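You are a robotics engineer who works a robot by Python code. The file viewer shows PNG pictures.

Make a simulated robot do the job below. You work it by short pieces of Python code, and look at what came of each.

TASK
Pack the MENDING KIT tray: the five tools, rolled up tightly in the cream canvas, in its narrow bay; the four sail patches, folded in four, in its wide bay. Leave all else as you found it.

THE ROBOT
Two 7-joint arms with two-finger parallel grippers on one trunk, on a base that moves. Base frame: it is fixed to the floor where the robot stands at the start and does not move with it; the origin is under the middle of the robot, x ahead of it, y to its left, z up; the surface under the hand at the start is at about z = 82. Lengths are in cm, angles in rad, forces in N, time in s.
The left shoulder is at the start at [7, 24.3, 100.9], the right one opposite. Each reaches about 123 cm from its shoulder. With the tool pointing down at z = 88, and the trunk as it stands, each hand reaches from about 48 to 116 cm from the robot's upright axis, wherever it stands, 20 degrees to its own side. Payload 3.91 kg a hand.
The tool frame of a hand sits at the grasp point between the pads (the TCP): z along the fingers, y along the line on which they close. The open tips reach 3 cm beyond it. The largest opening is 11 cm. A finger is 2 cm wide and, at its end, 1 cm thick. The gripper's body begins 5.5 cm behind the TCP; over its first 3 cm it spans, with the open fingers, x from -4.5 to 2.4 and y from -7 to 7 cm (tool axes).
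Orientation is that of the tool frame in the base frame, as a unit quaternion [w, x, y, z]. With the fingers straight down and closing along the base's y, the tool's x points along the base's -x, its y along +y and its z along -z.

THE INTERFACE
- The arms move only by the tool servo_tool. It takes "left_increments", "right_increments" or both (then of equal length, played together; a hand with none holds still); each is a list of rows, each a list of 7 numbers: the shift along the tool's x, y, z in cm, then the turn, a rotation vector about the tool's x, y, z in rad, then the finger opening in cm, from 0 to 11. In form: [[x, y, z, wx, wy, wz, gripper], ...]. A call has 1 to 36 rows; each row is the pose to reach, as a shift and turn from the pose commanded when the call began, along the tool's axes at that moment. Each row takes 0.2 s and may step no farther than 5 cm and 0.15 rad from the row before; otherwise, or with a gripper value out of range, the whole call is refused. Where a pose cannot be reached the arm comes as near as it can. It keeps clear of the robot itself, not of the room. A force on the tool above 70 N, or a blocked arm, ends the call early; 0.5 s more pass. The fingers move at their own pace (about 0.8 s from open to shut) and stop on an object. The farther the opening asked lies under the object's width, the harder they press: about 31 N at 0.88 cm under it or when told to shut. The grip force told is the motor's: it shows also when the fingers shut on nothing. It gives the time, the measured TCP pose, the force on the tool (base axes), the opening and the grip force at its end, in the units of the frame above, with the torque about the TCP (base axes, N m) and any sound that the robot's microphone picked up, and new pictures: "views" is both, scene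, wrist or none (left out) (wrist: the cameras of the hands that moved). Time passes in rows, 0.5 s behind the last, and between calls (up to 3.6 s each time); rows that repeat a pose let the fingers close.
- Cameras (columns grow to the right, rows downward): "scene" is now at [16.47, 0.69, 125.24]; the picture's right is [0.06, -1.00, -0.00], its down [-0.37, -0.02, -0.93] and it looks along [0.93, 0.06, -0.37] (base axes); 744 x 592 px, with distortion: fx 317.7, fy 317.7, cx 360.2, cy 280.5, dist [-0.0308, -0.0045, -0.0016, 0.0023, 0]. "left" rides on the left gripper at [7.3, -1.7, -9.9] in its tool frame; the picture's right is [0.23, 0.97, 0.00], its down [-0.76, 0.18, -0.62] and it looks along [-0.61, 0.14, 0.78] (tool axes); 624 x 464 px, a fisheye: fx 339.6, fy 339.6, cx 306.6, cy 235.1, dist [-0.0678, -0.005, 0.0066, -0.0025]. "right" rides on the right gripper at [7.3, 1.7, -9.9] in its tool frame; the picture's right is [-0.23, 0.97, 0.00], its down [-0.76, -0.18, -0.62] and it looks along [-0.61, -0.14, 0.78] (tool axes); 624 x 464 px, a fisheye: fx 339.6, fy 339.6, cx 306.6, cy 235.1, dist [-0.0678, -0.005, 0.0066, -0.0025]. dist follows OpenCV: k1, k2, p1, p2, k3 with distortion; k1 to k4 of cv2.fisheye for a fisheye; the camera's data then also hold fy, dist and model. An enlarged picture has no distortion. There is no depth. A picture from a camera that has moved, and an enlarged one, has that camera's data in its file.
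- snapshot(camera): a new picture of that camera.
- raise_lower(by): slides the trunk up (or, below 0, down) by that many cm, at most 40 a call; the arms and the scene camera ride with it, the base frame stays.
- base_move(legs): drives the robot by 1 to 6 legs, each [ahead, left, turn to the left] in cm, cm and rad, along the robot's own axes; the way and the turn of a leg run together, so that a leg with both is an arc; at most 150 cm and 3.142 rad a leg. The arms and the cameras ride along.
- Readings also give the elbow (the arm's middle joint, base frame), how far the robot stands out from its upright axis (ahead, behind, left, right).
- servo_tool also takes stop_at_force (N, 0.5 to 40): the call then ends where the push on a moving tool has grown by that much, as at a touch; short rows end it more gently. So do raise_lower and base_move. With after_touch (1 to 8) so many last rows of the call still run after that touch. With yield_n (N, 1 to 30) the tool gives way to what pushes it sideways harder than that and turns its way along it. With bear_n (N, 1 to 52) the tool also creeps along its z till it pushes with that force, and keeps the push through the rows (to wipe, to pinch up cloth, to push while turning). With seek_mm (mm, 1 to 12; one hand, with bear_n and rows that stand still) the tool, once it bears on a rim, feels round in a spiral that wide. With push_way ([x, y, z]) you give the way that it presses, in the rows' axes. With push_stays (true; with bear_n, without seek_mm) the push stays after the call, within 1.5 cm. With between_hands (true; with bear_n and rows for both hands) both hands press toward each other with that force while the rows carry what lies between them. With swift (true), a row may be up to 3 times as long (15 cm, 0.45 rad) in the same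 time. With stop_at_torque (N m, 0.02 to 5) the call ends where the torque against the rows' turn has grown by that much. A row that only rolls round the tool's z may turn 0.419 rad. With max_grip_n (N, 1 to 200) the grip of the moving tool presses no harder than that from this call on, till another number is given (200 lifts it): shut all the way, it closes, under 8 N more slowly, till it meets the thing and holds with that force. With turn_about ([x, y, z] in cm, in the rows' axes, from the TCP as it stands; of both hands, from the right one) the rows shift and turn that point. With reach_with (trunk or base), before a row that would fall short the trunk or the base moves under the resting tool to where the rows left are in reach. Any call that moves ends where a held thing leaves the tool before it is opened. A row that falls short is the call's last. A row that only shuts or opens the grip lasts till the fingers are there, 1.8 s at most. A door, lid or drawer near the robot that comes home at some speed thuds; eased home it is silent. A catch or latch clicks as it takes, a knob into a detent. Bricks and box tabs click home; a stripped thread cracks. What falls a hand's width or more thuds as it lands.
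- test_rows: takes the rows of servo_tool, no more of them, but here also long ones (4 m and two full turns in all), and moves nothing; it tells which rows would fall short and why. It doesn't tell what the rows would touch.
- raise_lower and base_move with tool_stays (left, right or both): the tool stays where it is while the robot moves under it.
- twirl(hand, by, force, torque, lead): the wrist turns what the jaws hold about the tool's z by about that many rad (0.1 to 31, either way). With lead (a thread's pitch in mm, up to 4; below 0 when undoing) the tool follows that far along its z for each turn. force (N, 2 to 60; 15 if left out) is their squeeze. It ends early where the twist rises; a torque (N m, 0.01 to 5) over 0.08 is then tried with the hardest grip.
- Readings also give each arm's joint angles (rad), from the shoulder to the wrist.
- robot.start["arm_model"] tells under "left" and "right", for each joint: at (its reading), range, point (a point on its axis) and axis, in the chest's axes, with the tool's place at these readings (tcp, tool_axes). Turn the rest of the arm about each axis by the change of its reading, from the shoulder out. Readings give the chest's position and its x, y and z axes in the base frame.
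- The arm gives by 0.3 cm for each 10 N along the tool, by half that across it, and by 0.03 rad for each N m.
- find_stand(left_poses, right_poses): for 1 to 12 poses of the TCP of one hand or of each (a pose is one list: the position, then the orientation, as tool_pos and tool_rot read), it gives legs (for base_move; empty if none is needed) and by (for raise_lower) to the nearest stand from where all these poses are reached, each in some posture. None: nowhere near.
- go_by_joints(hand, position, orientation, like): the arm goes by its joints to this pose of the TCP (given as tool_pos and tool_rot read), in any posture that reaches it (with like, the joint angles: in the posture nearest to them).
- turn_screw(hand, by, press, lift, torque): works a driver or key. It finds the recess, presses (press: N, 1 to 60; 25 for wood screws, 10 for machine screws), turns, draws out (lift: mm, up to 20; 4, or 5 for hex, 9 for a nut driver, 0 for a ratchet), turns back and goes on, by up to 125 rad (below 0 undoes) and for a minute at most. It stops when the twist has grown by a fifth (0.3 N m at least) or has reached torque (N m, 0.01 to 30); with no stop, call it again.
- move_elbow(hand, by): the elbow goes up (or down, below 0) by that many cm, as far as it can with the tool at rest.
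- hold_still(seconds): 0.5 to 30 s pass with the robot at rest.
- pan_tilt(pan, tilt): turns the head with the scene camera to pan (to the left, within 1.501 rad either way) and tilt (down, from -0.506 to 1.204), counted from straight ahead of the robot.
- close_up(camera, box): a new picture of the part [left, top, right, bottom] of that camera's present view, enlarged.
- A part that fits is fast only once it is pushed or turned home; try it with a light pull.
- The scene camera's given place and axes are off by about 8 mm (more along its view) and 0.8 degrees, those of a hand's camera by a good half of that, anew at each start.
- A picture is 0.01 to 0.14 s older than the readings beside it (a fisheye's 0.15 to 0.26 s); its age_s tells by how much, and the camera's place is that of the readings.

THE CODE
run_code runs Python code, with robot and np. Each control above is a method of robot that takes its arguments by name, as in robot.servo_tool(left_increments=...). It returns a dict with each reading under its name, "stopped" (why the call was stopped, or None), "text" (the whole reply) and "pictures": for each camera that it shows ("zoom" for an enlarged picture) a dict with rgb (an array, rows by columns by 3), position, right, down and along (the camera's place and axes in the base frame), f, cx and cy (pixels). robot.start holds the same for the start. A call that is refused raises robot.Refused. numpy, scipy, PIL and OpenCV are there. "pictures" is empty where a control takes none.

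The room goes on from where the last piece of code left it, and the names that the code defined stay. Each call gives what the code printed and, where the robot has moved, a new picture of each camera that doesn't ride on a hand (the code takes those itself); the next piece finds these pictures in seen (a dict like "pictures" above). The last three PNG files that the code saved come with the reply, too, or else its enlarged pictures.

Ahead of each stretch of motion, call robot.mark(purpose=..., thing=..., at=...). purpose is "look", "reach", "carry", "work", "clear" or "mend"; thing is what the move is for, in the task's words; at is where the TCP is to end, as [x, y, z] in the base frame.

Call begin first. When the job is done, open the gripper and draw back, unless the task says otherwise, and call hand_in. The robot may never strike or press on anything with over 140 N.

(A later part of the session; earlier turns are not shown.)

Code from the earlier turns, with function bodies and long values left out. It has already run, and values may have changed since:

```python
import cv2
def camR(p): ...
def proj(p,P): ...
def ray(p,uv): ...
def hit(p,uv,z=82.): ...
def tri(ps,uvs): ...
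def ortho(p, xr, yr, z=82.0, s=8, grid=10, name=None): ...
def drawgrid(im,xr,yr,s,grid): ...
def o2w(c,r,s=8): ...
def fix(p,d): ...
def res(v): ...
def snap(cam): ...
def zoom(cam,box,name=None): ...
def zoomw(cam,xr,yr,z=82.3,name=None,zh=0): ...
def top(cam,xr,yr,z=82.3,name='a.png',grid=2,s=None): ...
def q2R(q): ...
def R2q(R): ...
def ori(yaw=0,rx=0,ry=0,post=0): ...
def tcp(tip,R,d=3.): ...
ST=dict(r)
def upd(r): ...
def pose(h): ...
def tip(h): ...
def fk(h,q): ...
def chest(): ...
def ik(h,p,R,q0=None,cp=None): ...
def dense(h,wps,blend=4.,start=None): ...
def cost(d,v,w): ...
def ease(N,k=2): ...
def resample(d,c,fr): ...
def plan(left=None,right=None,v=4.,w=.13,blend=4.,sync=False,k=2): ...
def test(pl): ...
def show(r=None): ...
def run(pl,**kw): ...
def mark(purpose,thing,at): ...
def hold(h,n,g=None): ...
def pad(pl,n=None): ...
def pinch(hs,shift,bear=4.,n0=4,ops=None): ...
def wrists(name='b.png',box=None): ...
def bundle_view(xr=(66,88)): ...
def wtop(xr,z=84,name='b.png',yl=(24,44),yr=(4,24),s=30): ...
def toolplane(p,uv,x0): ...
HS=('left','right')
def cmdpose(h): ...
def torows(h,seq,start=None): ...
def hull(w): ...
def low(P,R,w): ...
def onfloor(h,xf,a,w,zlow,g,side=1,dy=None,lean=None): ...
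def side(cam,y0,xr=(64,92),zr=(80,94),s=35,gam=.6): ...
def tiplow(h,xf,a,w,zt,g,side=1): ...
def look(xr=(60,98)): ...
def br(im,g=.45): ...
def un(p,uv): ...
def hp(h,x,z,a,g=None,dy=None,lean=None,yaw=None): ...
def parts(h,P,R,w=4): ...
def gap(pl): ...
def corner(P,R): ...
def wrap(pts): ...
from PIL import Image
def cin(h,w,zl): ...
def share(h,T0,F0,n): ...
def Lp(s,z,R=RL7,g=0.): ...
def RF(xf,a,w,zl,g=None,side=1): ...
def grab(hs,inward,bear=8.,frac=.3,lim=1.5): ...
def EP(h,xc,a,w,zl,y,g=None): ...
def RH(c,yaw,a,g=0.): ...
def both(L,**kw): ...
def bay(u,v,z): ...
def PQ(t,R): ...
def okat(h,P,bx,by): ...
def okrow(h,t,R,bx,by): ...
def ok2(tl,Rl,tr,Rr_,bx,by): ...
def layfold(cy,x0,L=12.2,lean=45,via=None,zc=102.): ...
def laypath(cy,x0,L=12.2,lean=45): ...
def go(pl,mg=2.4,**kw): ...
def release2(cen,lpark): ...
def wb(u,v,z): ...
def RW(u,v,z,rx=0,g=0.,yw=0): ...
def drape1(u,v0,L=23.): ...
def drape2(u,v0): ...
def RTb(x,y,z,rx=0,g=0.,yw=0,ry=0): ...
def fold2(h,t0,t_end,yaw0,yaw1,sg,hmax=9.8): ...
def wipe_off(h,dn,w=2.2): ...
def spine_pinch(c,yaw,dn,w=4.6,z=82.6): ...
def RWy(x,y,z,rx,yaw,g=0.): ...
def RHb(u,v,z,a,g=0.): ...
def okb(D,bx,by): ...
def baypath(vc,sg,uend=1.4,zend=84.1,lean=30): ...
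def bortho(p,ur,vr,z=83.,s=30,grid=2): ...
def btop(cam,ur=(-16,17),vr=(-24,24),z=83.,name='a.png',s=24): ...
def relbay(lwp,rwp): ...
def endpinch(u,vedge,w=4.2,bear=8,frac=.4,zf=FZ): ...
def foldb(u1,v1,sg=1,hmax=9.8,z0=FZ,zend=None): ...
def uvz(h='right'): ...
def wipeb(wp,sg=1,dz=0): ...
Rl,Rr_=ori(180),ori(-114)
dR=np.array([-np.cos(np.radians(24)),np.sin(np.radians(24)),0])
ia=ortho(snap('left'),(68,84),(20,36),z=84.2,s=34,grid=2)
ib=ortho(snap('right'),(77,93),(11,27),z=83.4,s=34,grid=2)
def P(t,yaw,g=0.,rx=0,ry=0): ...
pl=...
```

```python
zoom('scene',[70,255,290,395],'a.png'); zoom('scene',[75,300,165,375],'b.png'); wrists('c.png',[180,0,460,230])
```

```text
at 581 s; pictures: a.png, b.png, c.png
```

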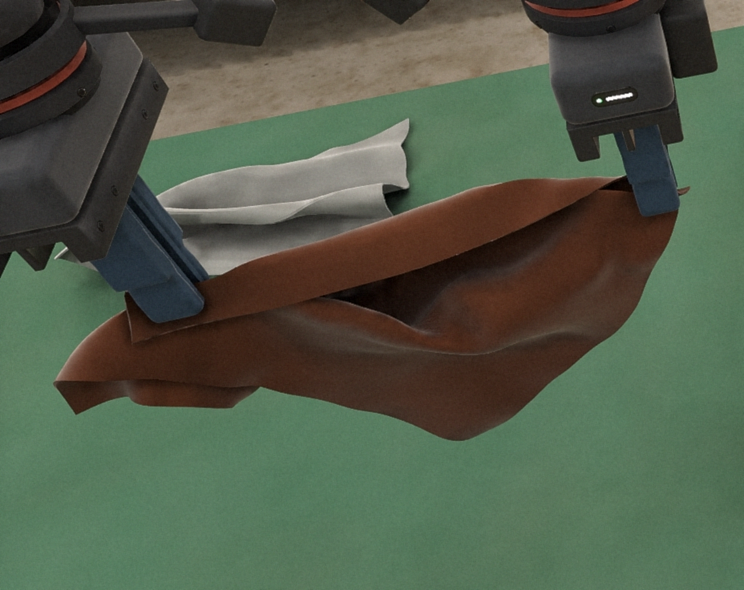

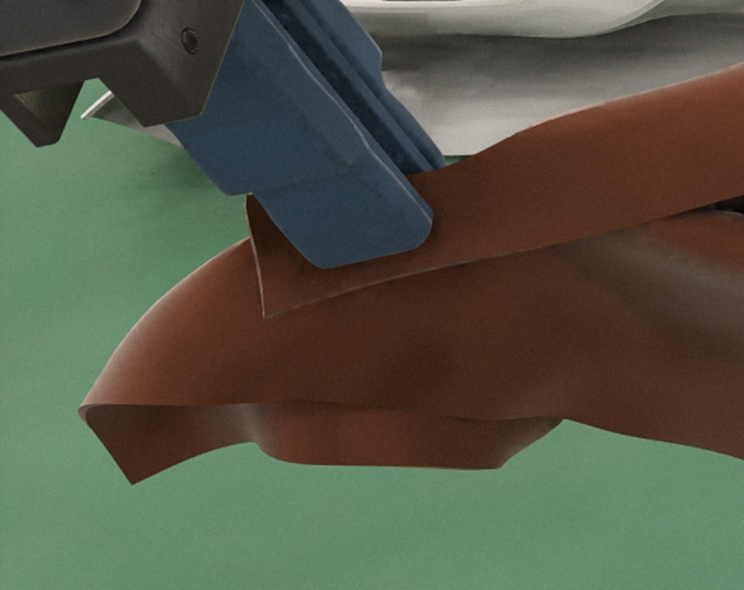

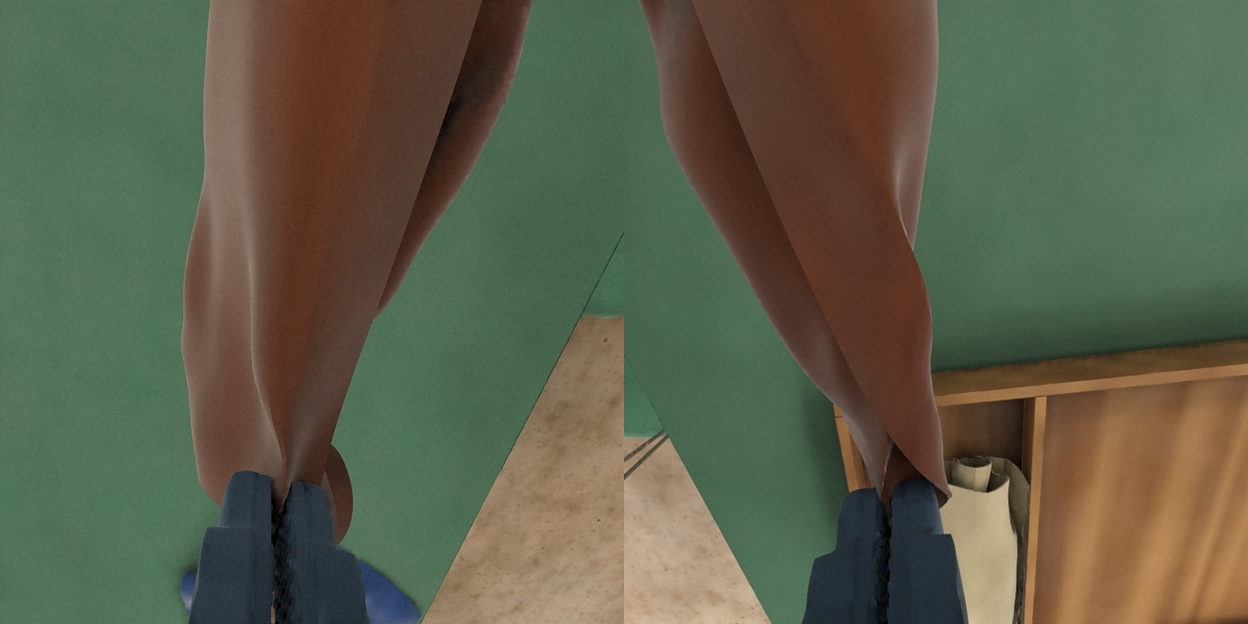

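```python
mark('mend','brown sail patch: free the caught layer',[82,22,126])
pl=plan(left=[P([80,37,110],90),P([82,35,106],90,0,-15)],right=[P([80,17,119],-90),P([82,22,123],-90)],v=3,w=.13,sync=True,k=2)
pL,RLx,_=pl['left'][-1]; bk=-RLx.apply([0,0,1.])
pl['left']+= [(pL,RLx,2.),(pL+bk*.5,RLx,4.),(pL+bk*2+[0,1,0],RLx,4.),(pL+bk*3+[0,4,-.5],RLx,4.),(pL+bk*3+[0,7,-2],RLx,4.),(pL+bk*3+[0,8,-3],RLx,4.)]
r=go(pad(pl))
zoomw('scene',(76,88),(8,36),z=82,zh=42,name='a.png'); wrists('b.png')
```

```text
rows 15 gap 3.6 every row is in reach
t 585.0 l tip [ 82.01  43.72 105.92] open 3.98 grip 0.1 F [-0.8, -0.1, 0.1] | r tip [ 82.02  21.93 123.07] open 0.26 grip 30.7 F [0.4, 0.0, -0.1] stopped: None
    ["left joints allow a turn about the tool's z of: [2.094, -3.665]", "right joints allow a turn about the tool's z of: [2.967, -2.967]"]
at 588 s; pictures: scene, a.png, b.png
```

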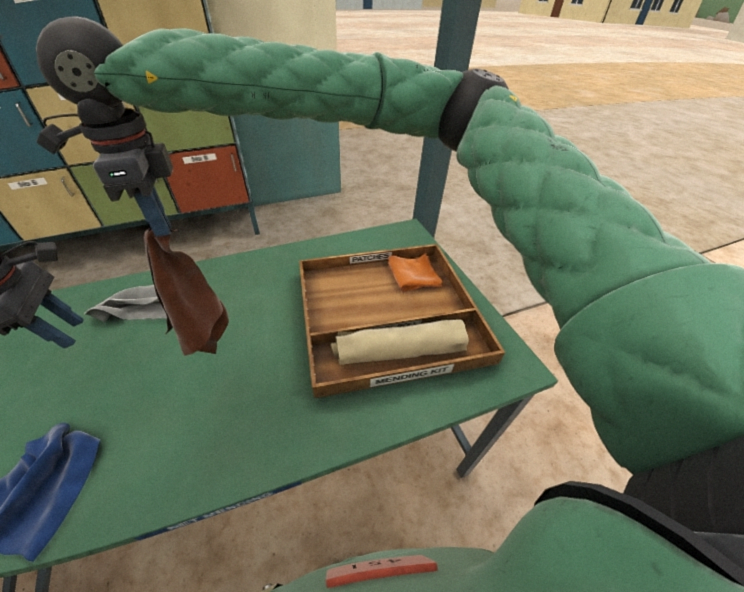

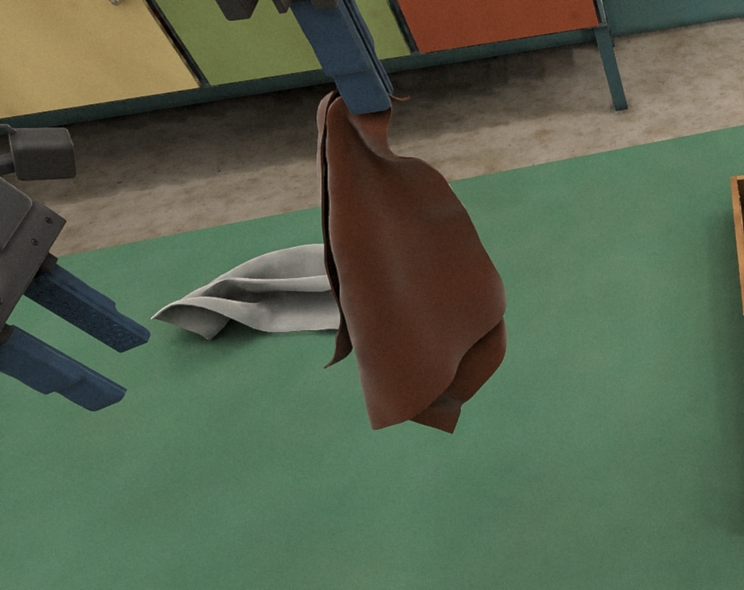

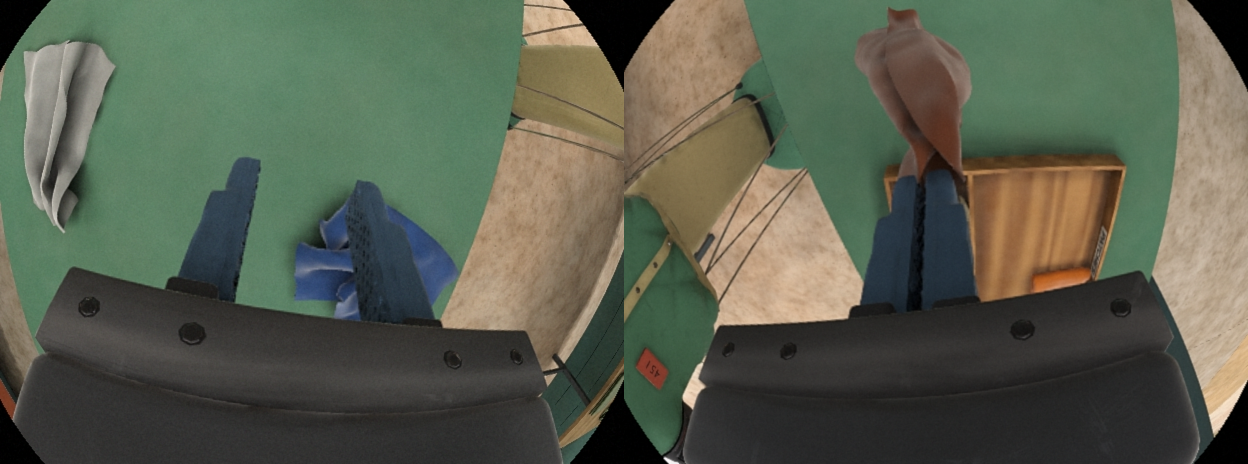

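```python
mark('reach','brown sail patch: second corner',[83,29,99])
pl=plan(left=[P([83,40,102],90,4.,-40,-5),P([83,34,99.5],90,4.,-72,0)],v=3,w=.14)
r=go(pl)
pa=zoomw('scene',(76,88),(12,36),z=86,zh=20,name='a.png'); pb=zoom('left',[130,0,500,300],'b.png'); pc=zoom('right',[200,0,400,170],'c.png')
```

```text
rows 10 gap 14.7 every row is in reach
t 591.4 l tip [83.02 34.08 99.54] open 3.98 grip 0.0 F [-0.7, -0.7, -0.3] | r tip [ 82.    21.96 123.07] open 0.26 grip 30.8 F [0.3, -0.2, 0.0] stopped: None
    ["left joints allow a turn about the tool's z of: [1.396, -5.236]"]
at 595 s; pictures: scene, a.png, b.png, c.png
```

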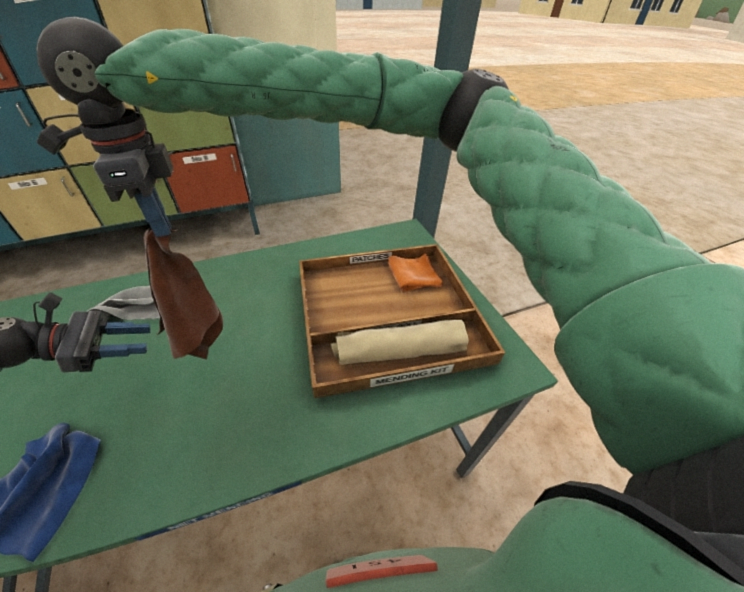

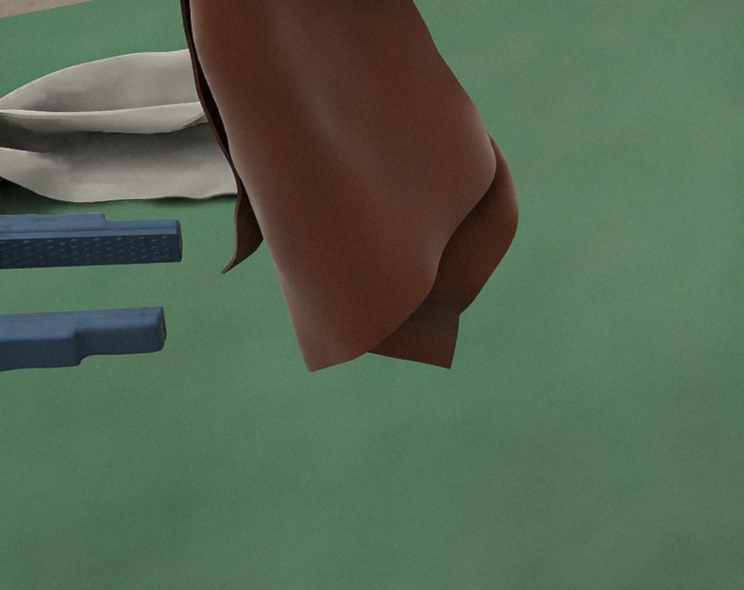

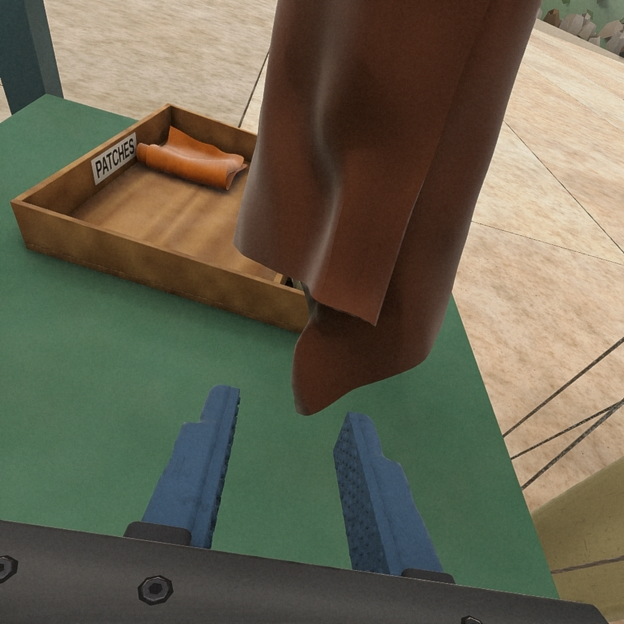

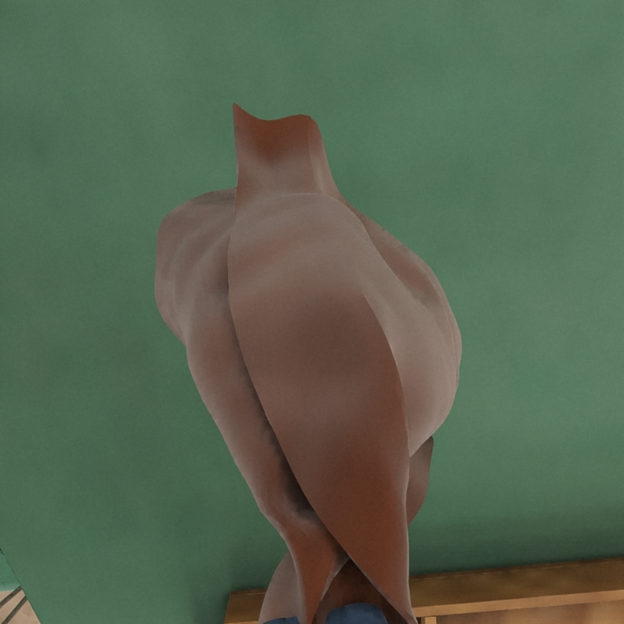

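```python
print('K3',tri([pa,pb,pc],[(222,273),(377,325),(234,102)]))
print('crease',tri([pb,pc],[(305,287),(310,118)]))
print('near fold end',tri([pa,pb],[(310,371),(426,360)]))
print('low',tri([pa,pb],[(451,368),(303,414)]))
ortho(snap('right'),(74,92),(16,36),z=101,s=40,grid=2,name='a.png')
pb2=zoom('left',[230,40,430,240],'b.png')
```

```text
K3 (array([ 80.345,  30.68 , 102.37 ]), [0.15, 0.2, 0.14])
crease (array([ 82.984,  29.797, 102.619]), [0.18, 0.18])
near fold end (array([76.175, 27.869, 99.515]), [0.2, 0.2])
low (array([80.859, 24.958, 91.001]), [0.43, 0.43])
at 598 s; pictures: a.png, b.png
```

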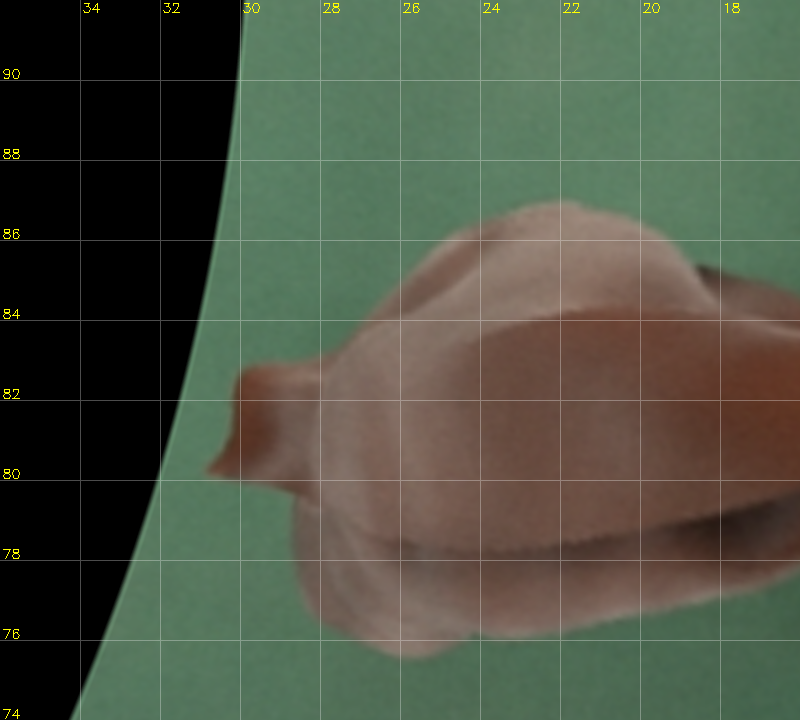

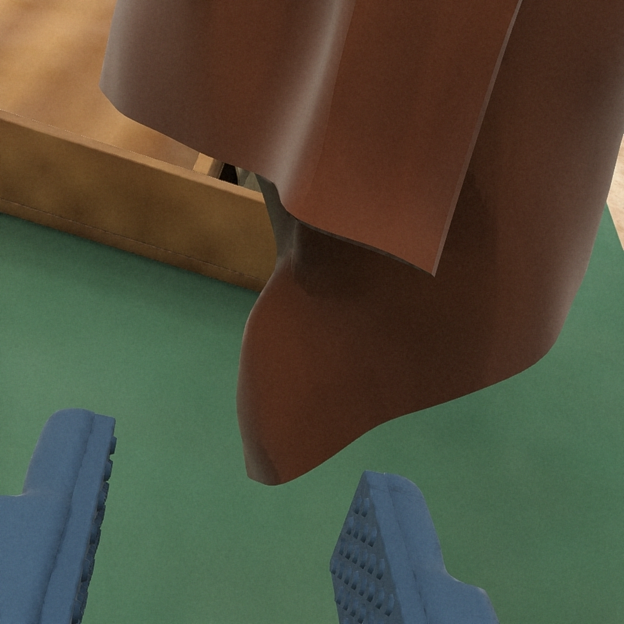

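```python
def PP(t,yaw,rx,ry,post,g):
    R=ori(yaw,rx,ry,post); return (tcp(t,R),R,g)
tg=np.array([82.4,28.9,103.7]); Rg=ori(90,-72,0,48); ax=Rg.apply([0,0,1.]); print(ax)
pl=plan(left=[PP([81,35,103.5],90,-72,0,25,4.),PP(tg-ax*5.5,90,-72,0,48,3.6),PP(tg,90,-72,0,48,3.4)],v=1.8,w=.13,blend=1.5)
r=go(pl)
pa=zoomw('scene',(74,88),(20,40),z=96,zh=14,name='a.png'); pb=zoom('left',[170,40,470,290],'b.png'); pc=zoom('right',[200,0,400,170],'c.png')
```

```text
[ 0.707 -0.636 -0.309]
rows 12 gap 14.4 every row is in reach
t 600.8 l tip [ 82.43  28.88 103.69] open 3.28 grip 0.1 F [-1.4, -1.5, 0.3] | r tip [ 82.02  21.95 123.08] open 0.26 grip 30.8 F [0.4, 0.0, -0.3] stopped: None
    ["left joints allow a turn about the tool's z of: [1.92, -6.283]"]
at 602 s; pictures: scene, a.png, b.png, c.png
```

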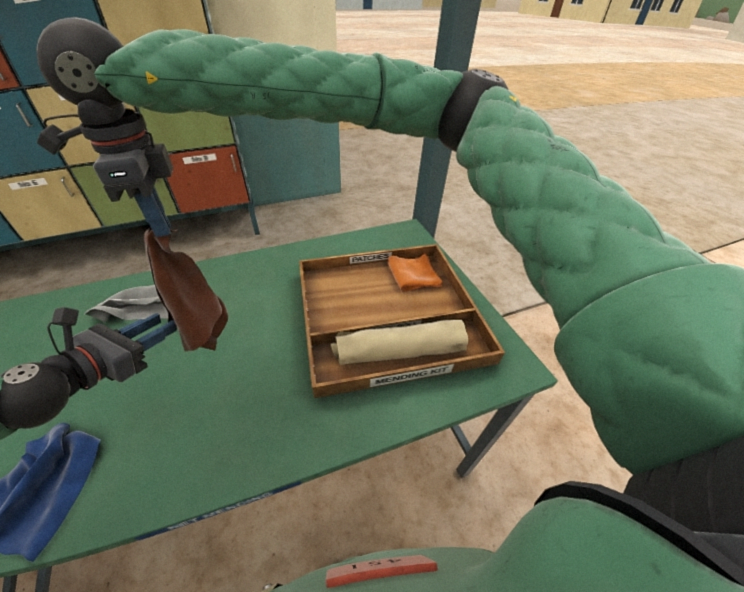

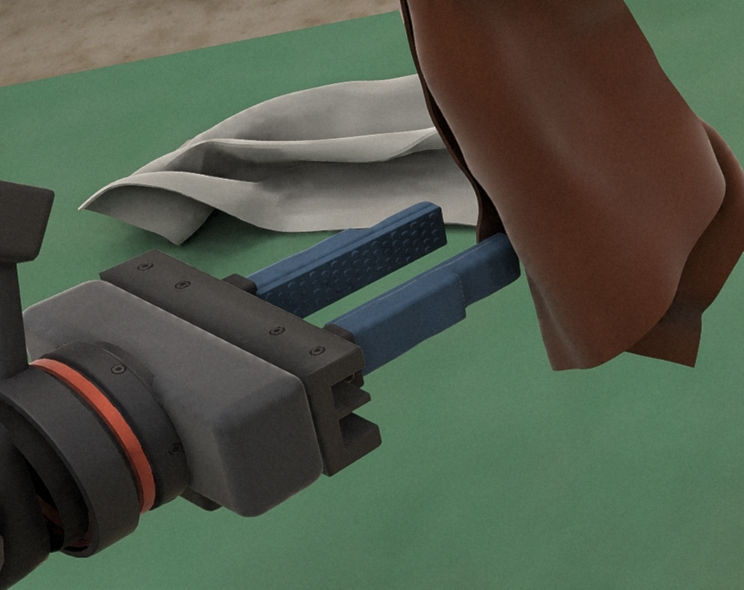

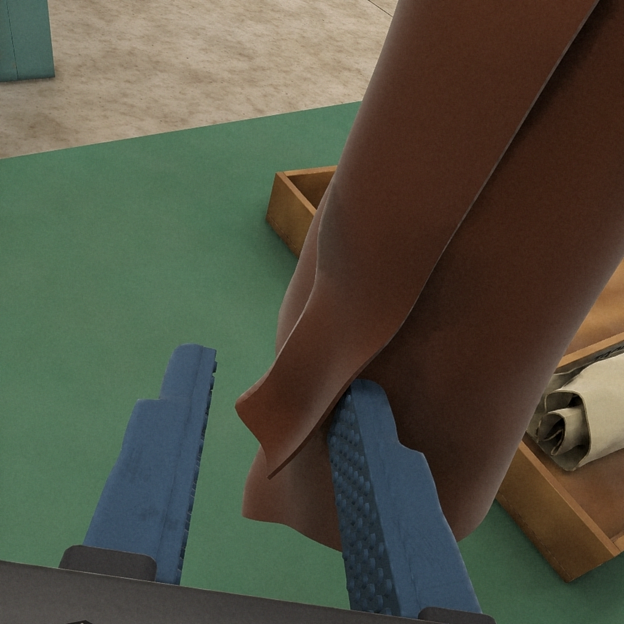

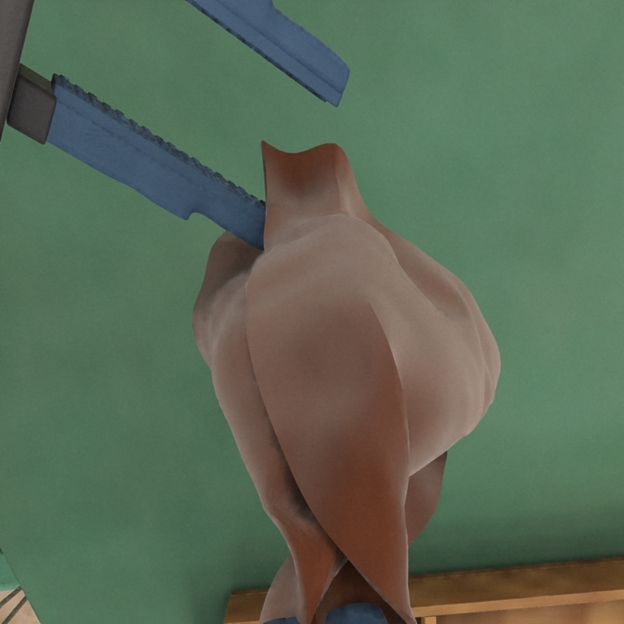

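```python
p1,R1=pose('left'); sh=np.array([-.45,-.55,0])+ax*.4
r=run({'left':[(p1+sh*.5,R1,2.),(p1+sh,R1,0.),(p1+sh,R1,0.),(p1+sh,R1,0.)]})
mark('mend','brown sail patch: hang it open',[74,9.3,115])
pl=plan(left=[PP([79,32,108],90,-42,0,24,0.),P([74,32.8,112],90)],right=[P([78,13.5,117.5],-90),P([74,9.3,112],-90)],v=2.6,w=.13,sync=True,k=3)
r=go(pl)
zoomw('scene',(72,80),(2,40),z=82,zh=36,name='a.png'); wrists('b.png')
```

```text
t 602.6 l tip [ 82.29  28.07 103.55] open 0.18 grip 30.5 F [-1.4, -1.5, 0.5] | r tip [ 82.02  21.97 123.07] open 0.26 grip 31.2 F [0.4, 0.0, -0.5] stopped: None
    ['left_mean force: [-1.42, -1.69, 0.43]', 'right_mean force: [0.37, 0.03, -0.4]', "left joints allow a turn about the tool's z of: [1.92, -6.283]"]
rows 15 gap 5.5 left hand would fall short: row 6, 7, 8, 9, 10, 11, 12, 13, 14, 15 (row 6: joint 3, 7 at its end (1 is at the shoulder); short by 1.1 cm and 0.105 rad; another posture of the arm reaches the last pose; with reach_with the robot looks for a place from which the
Traceback (most recent call last):
  File "code168", line 5, in <module>
    r=go(pl)
  File "code126", line 6, in go
    if not t.startswith('every row') or g<mg: raise RuntimeError('not run')
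                                              ^^^^^^^^^^^^^^^^^^^^^^^^^^^^^
RuntimeError: not run
at 603 s; pictures: scene
```

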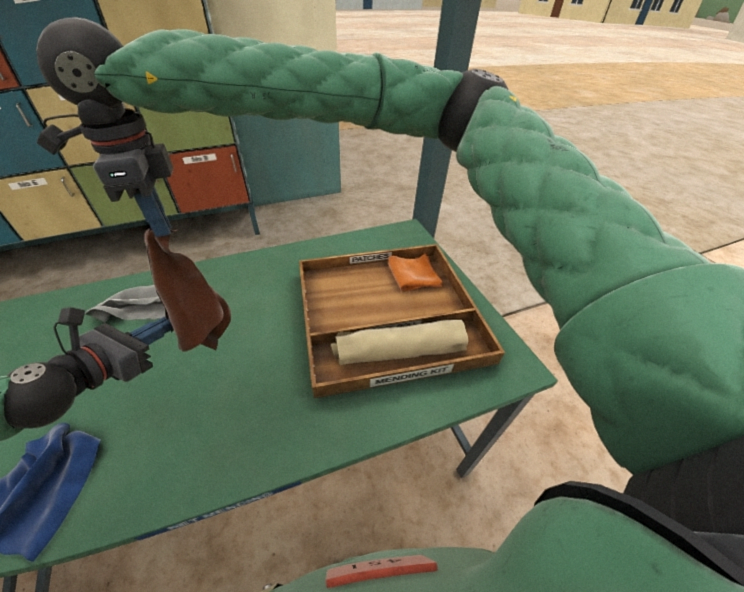

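```python
print(ST['left_joint angles'])
cands={}
for nm,(m1,m2) in {'a':((-70,0),(-40,0)),'b':((-65,15),(-40,0)),'c':((-75,-5),(-45,-10)),'d':((-80,20),(-60,-15))}.items():
    pl=plan(left=[PP([82,30,105.5],90,m1[0],0,m1[1],0.),PP([79,32,109],90,m2[0],0,m2[1],0.),P([75,32.8,112],90)],right=[P([81,18.5,121],-90),P([78,13.5,117],-90),P([75,9.3,112],-90)],v=2.6,w=.14,sync=True,k=2)
    cands[nm]=pl; print(nm,len(pl['left']),gap(pl).min(),test(pl)['text'][:200])
```

```text
[1.475, 1.314, -1.983, 2.403, -0.33, -0.415, -1.511]
a 17 5.5 every row is in reach
b 15 5.5 every row is in reach
c 19 5.5 every row is in reach
d 19 5.5 every row is in reach
at 604 s; pictures: scene
```

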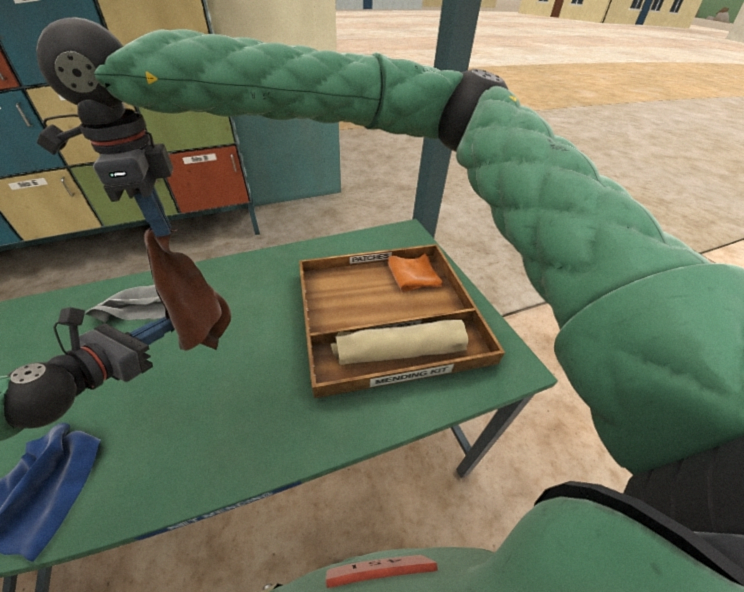

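```python
r=go(cands['a'])
print(ST['left_joint angles'])
zoomw('scene',(72,80),(2,40),z=82,zh=36,name='a.png'); wrists('b.png')
```

```text
rows 17 gap 5.5 every row is in reach
t 608.0 l tip [ 74.93  32.89 112.03] open 0.18 grip 30.9 F [-0.5, -0.7, 0.1] | r tip [ 74.97   9.36 111.98] open 0.26 grip 30.7 F [0.1, 0.7, 0.0] stopped: None
    ["left joints allow a turn about the tool's z of: [2.618, -3.316]", "right joints allow a turn about the tool's z of: [2.967, -2.967]"]
[2.155, 1.04, -2.147, 2.356, -1.415, 1.326, -0.344]
at 611 s; pictures: scene, a.png, b.png
```

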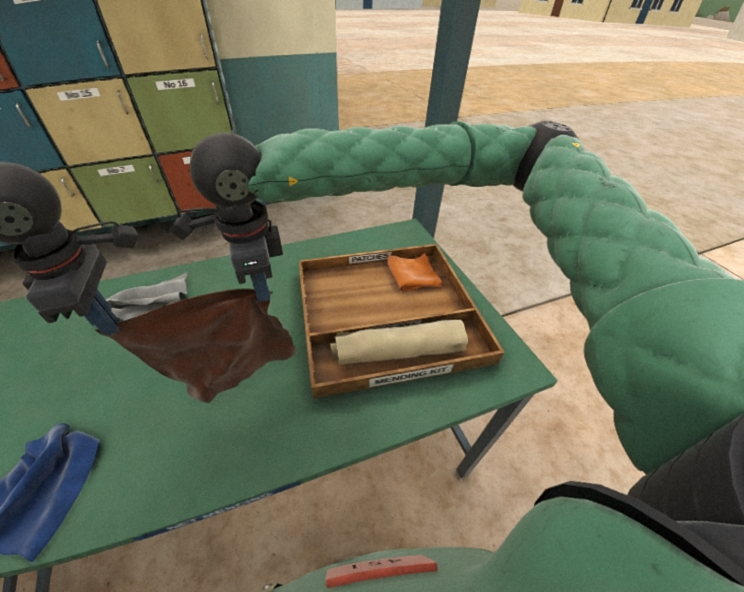

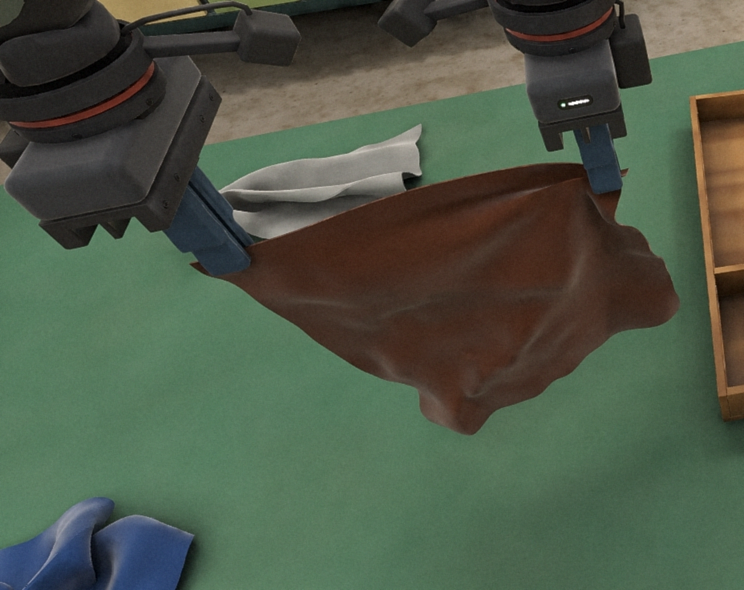

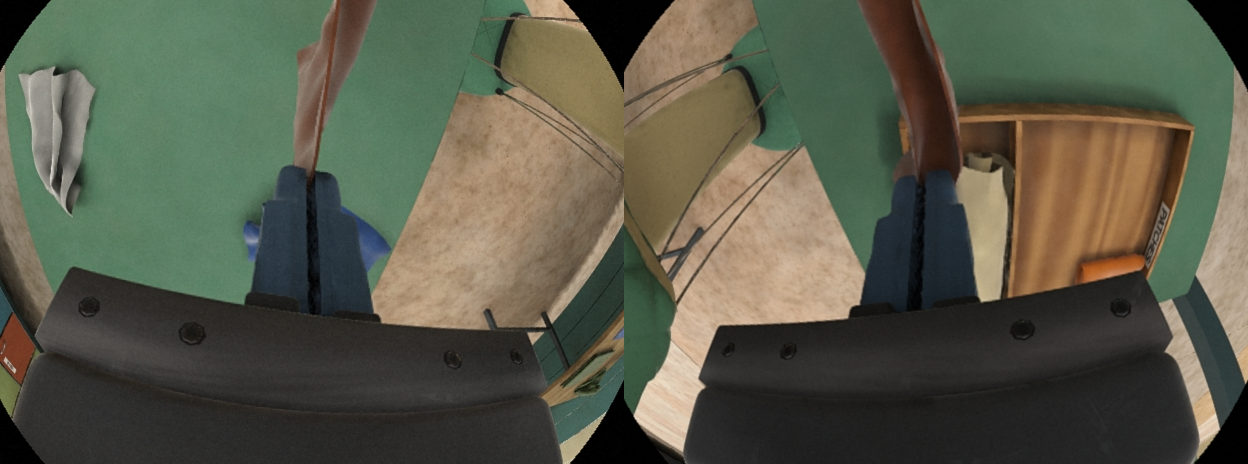

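```python
def vortho(x,yr,zr,name='a.png',s=24):
    p=zoomw('scene',(x-2,x+2),yr,z=zr[0],zh=zr[1]-zr[0])
    zs=np.arange(zr[1],zr[0],-1/s); ys=np.arange(yr[1],yr[0],-1/s); Y,Z=np.meshgrid(ys,zs)
    uv=proj(p,np.stack([np.full_like(Y,x),Y,Z],-1)).astype(np.float32)
    im=drawgrid(cv2.remap(np.ascontiguousarray(p['rgb']),uv[...,0],uv[...,1],cv2.INTER_CUBIC),zr,yr,s,2)
    im=np.clip((im/255.)**.7*255,0,255).astype(np.uint8); Image.fromarray(im).save(name)
vortho(75,(0,40),(80,118))
zoom('scene',[170,275,305,410],'b.png')
```

```text
at 611 s; pictures: a.png, b.png
```

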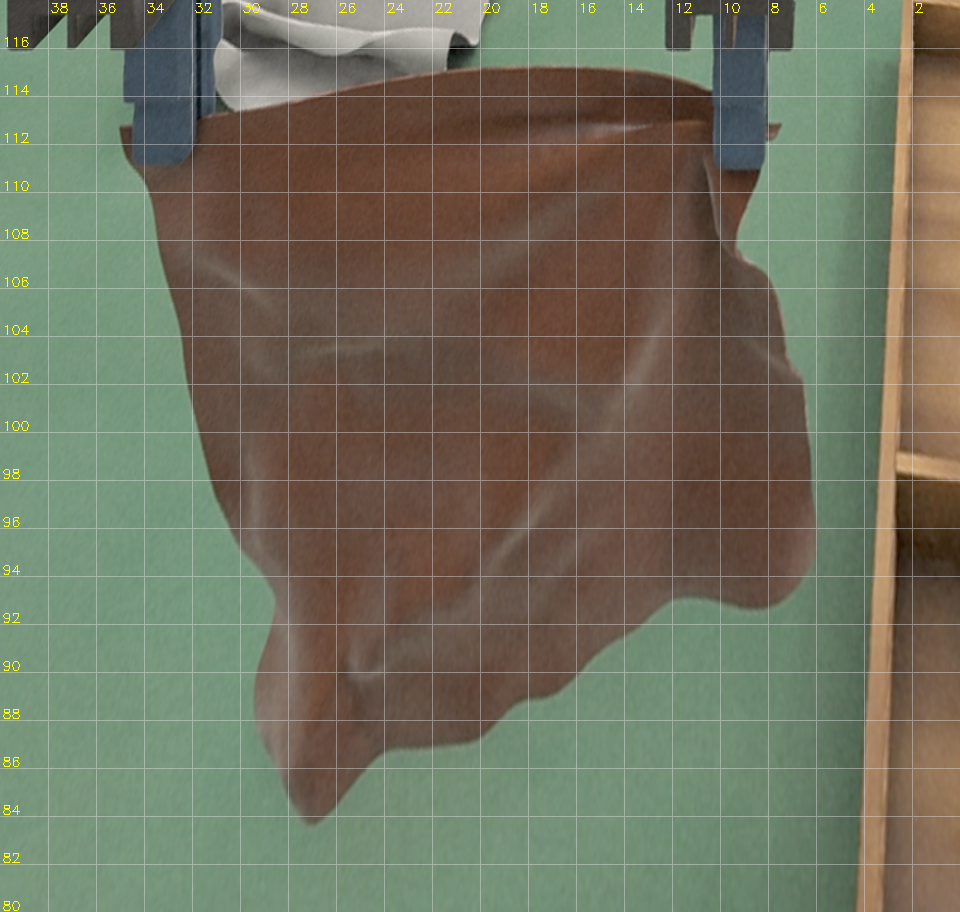

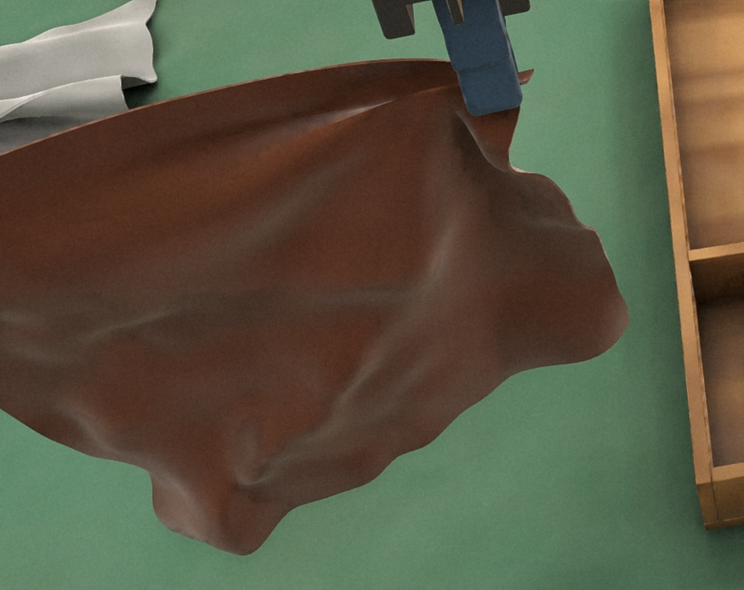

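```python
SP=11.9
mark('mend','brown sail patch: lay it flat',[104,9,86])
def flatpath(cy,x0,x1,sg=1,lean=35):
    return [RH([x0,cy,109],0,0),RH([x0+sg*7,cy,104.5],0,sg*4),RH([x0+sg*16,cy,98.5],0,sg*12),RH([x1-sg*8,cy,91],0,sg*22),RH([x1-sg*2.5,cy,85.8],0,sg*(lean-4)),RH([x1,cy,83.5],0,sg*lean)]
pl=both(flatpath(21,71,104),v=2.6,w=.1,blend=3,k=3)
r=go(pl)
top('scene',(70,110),(2,40),name='a.png'); wrists('b.png')
```

```text
rows 22 gap 5.6 every row is in reach
t 616.0 l tip [103.99  32.8   83.41] open 0.18 grip 31.0 F [0.0, 0.0, 0.0] | r tip [104.13   8.96  83.66] open 0.26 grip 31.1 F [0.1, 0.4, 0.3] stopped: None
    ["left joints allow a turn about the tool's z of: [1.92, -4.189]", "right joints allow a turn about the tool's z of: [3.84, -2.094]"]
a.png scale 22.5 top x 110 left y 40
at 616 s; pictures: scene, a.png, b.png
```

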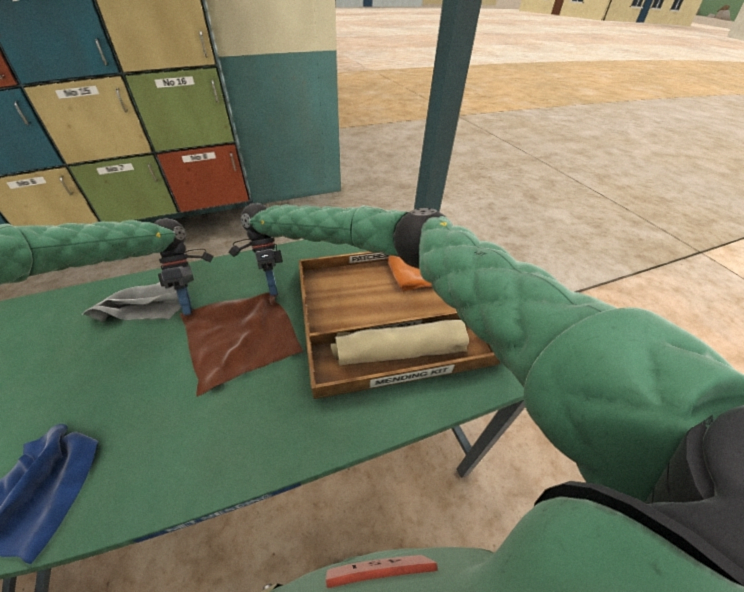

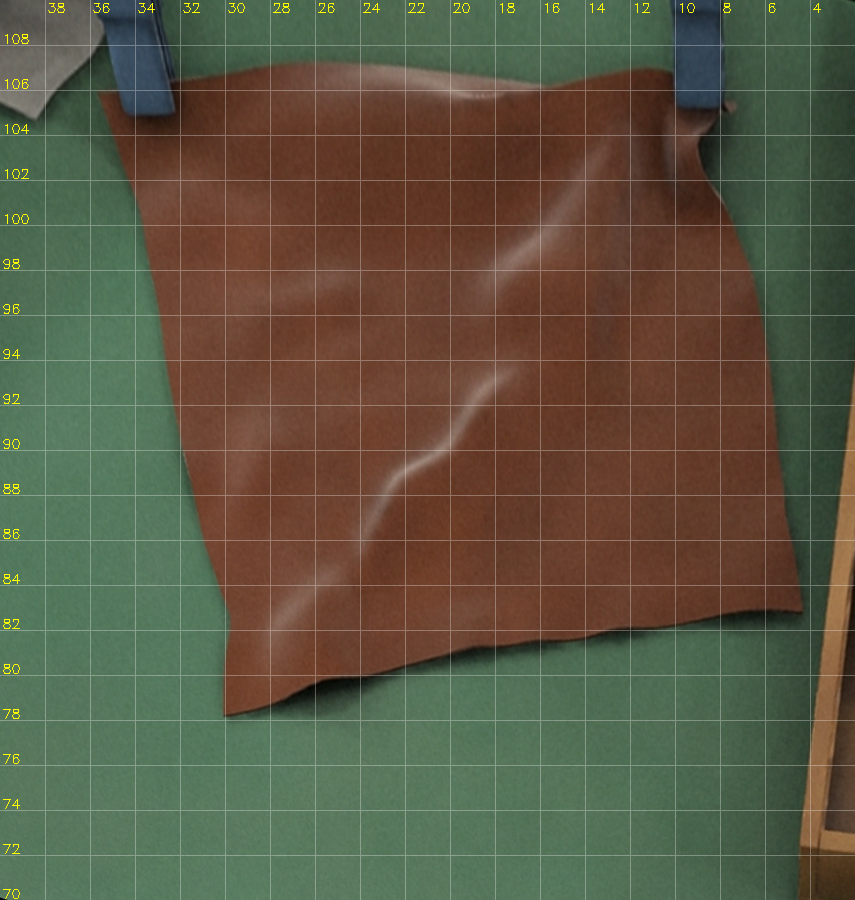

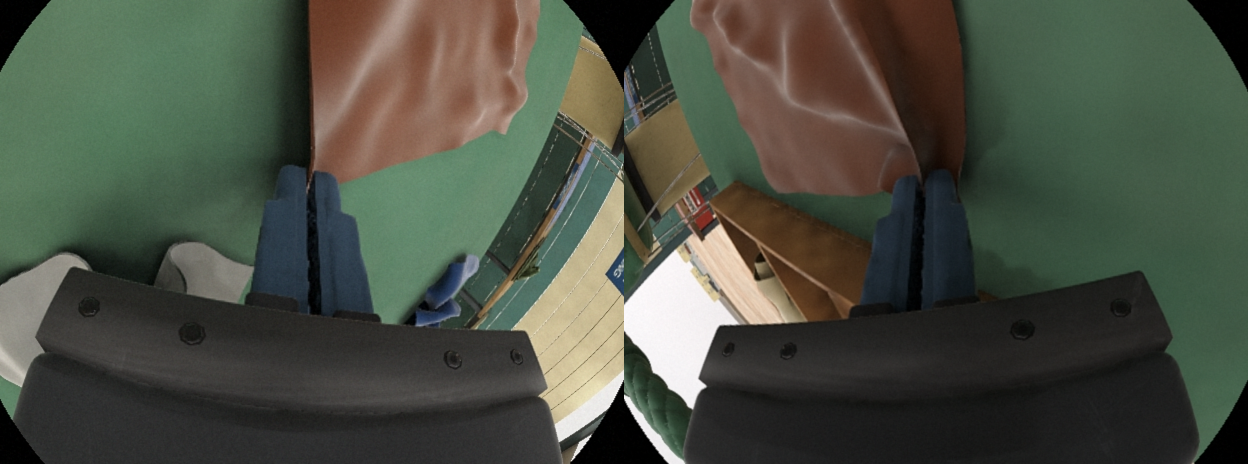

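```python
mark('reach','brown sail patch: centre line',[96,8,85])
pl=relbay([P([100,32,90],95,4.,0,12),P([92.5,30.5,87.5],99,4.)],[P([102,9,90],-85,4.,0,12),P([96,8,87.5],-81,4.)])
r=go(pl)
top('scene',(74,114),(0,40),name='a.png')
wtop((75,112),z=82.3,name='b.png',yl=(20,38),yr=(0,18),s=25)
```

```text
rows 11 gap 4.8 every row is in reach
t 619.2 l tip [92.49 30.55 87.57] open 3.98 grip 0.0 F [-0.9, -0.3, 0.4] | r tip [95.99  8.   87.56] open 3.98 grip 0.0 F [0.0, 0.1, -0.2] stopped: None
    ["left joints allow a turn about the tool's z of: [2.618, -3.316]", "right joints allow a turn about the tool's z of: [3.84, -2.443]"]
a.png scale 22.5 top x 114 left y 40
at 619 s; pictures: scene, a.png, b.png
```

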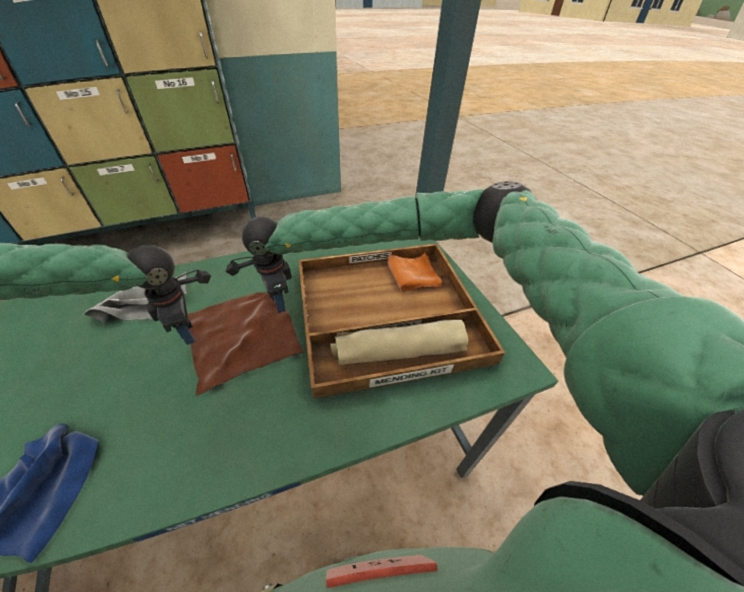

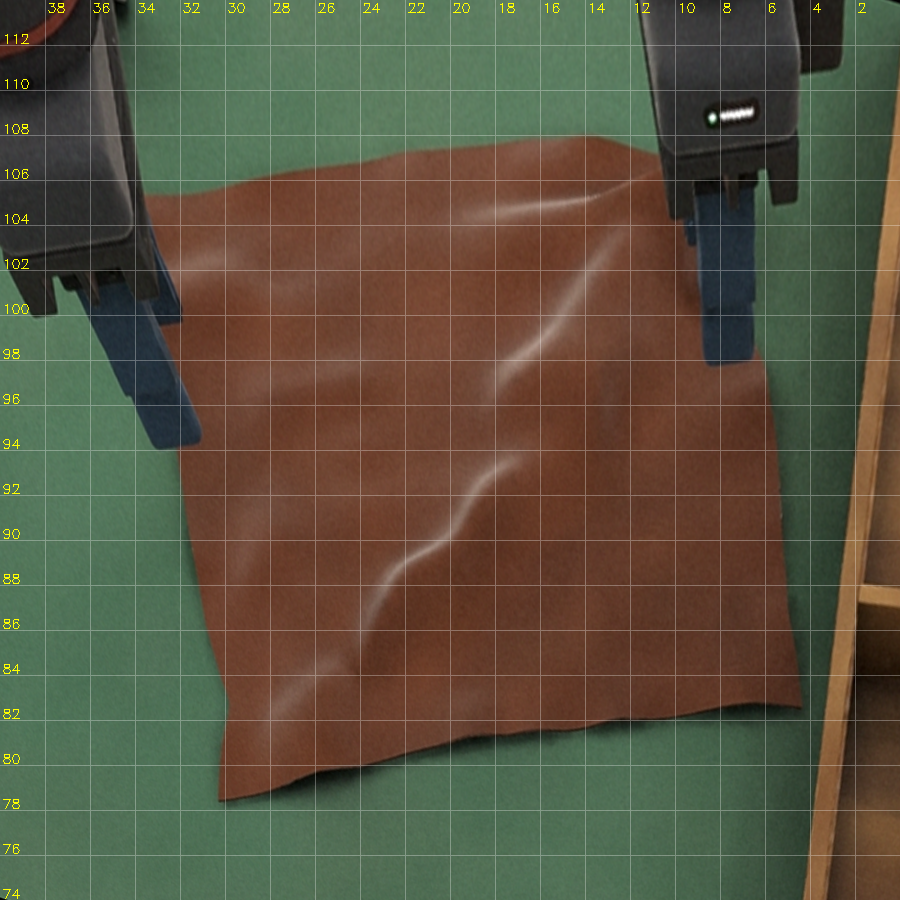

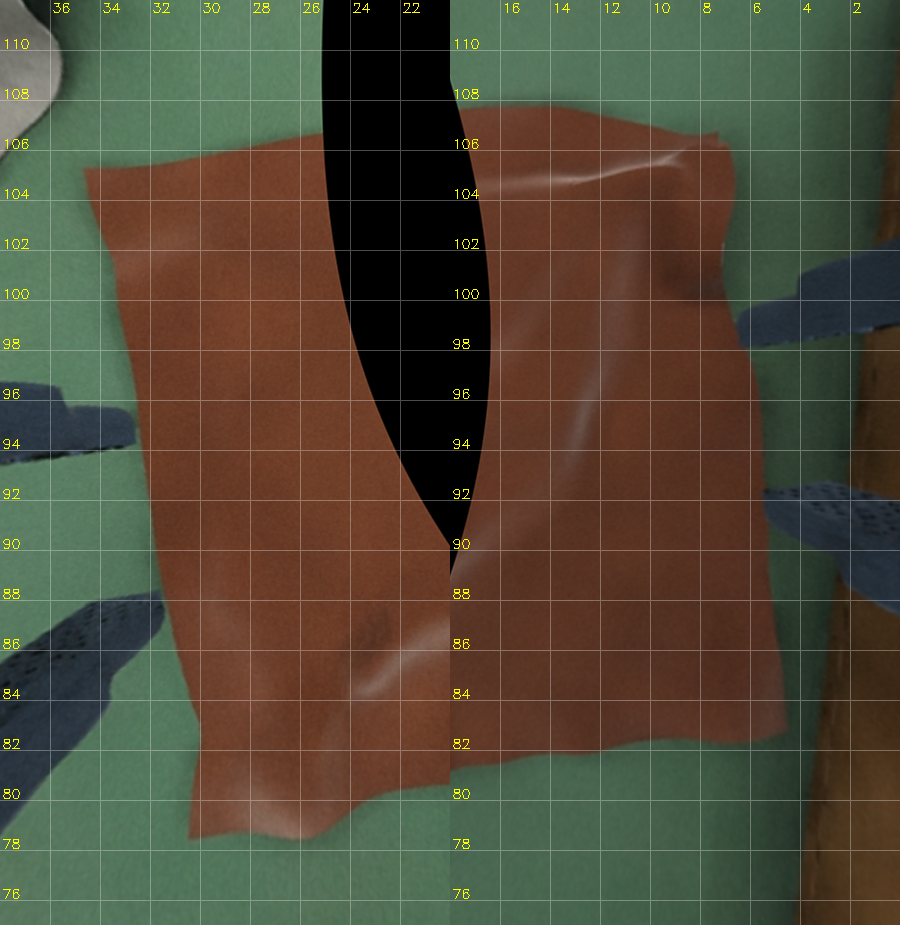

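```python
zoomw('right',(98,111),(3,16),z=82,zh=2,name='a.png')
```

```text
at 619 s; pictures: a.png
```

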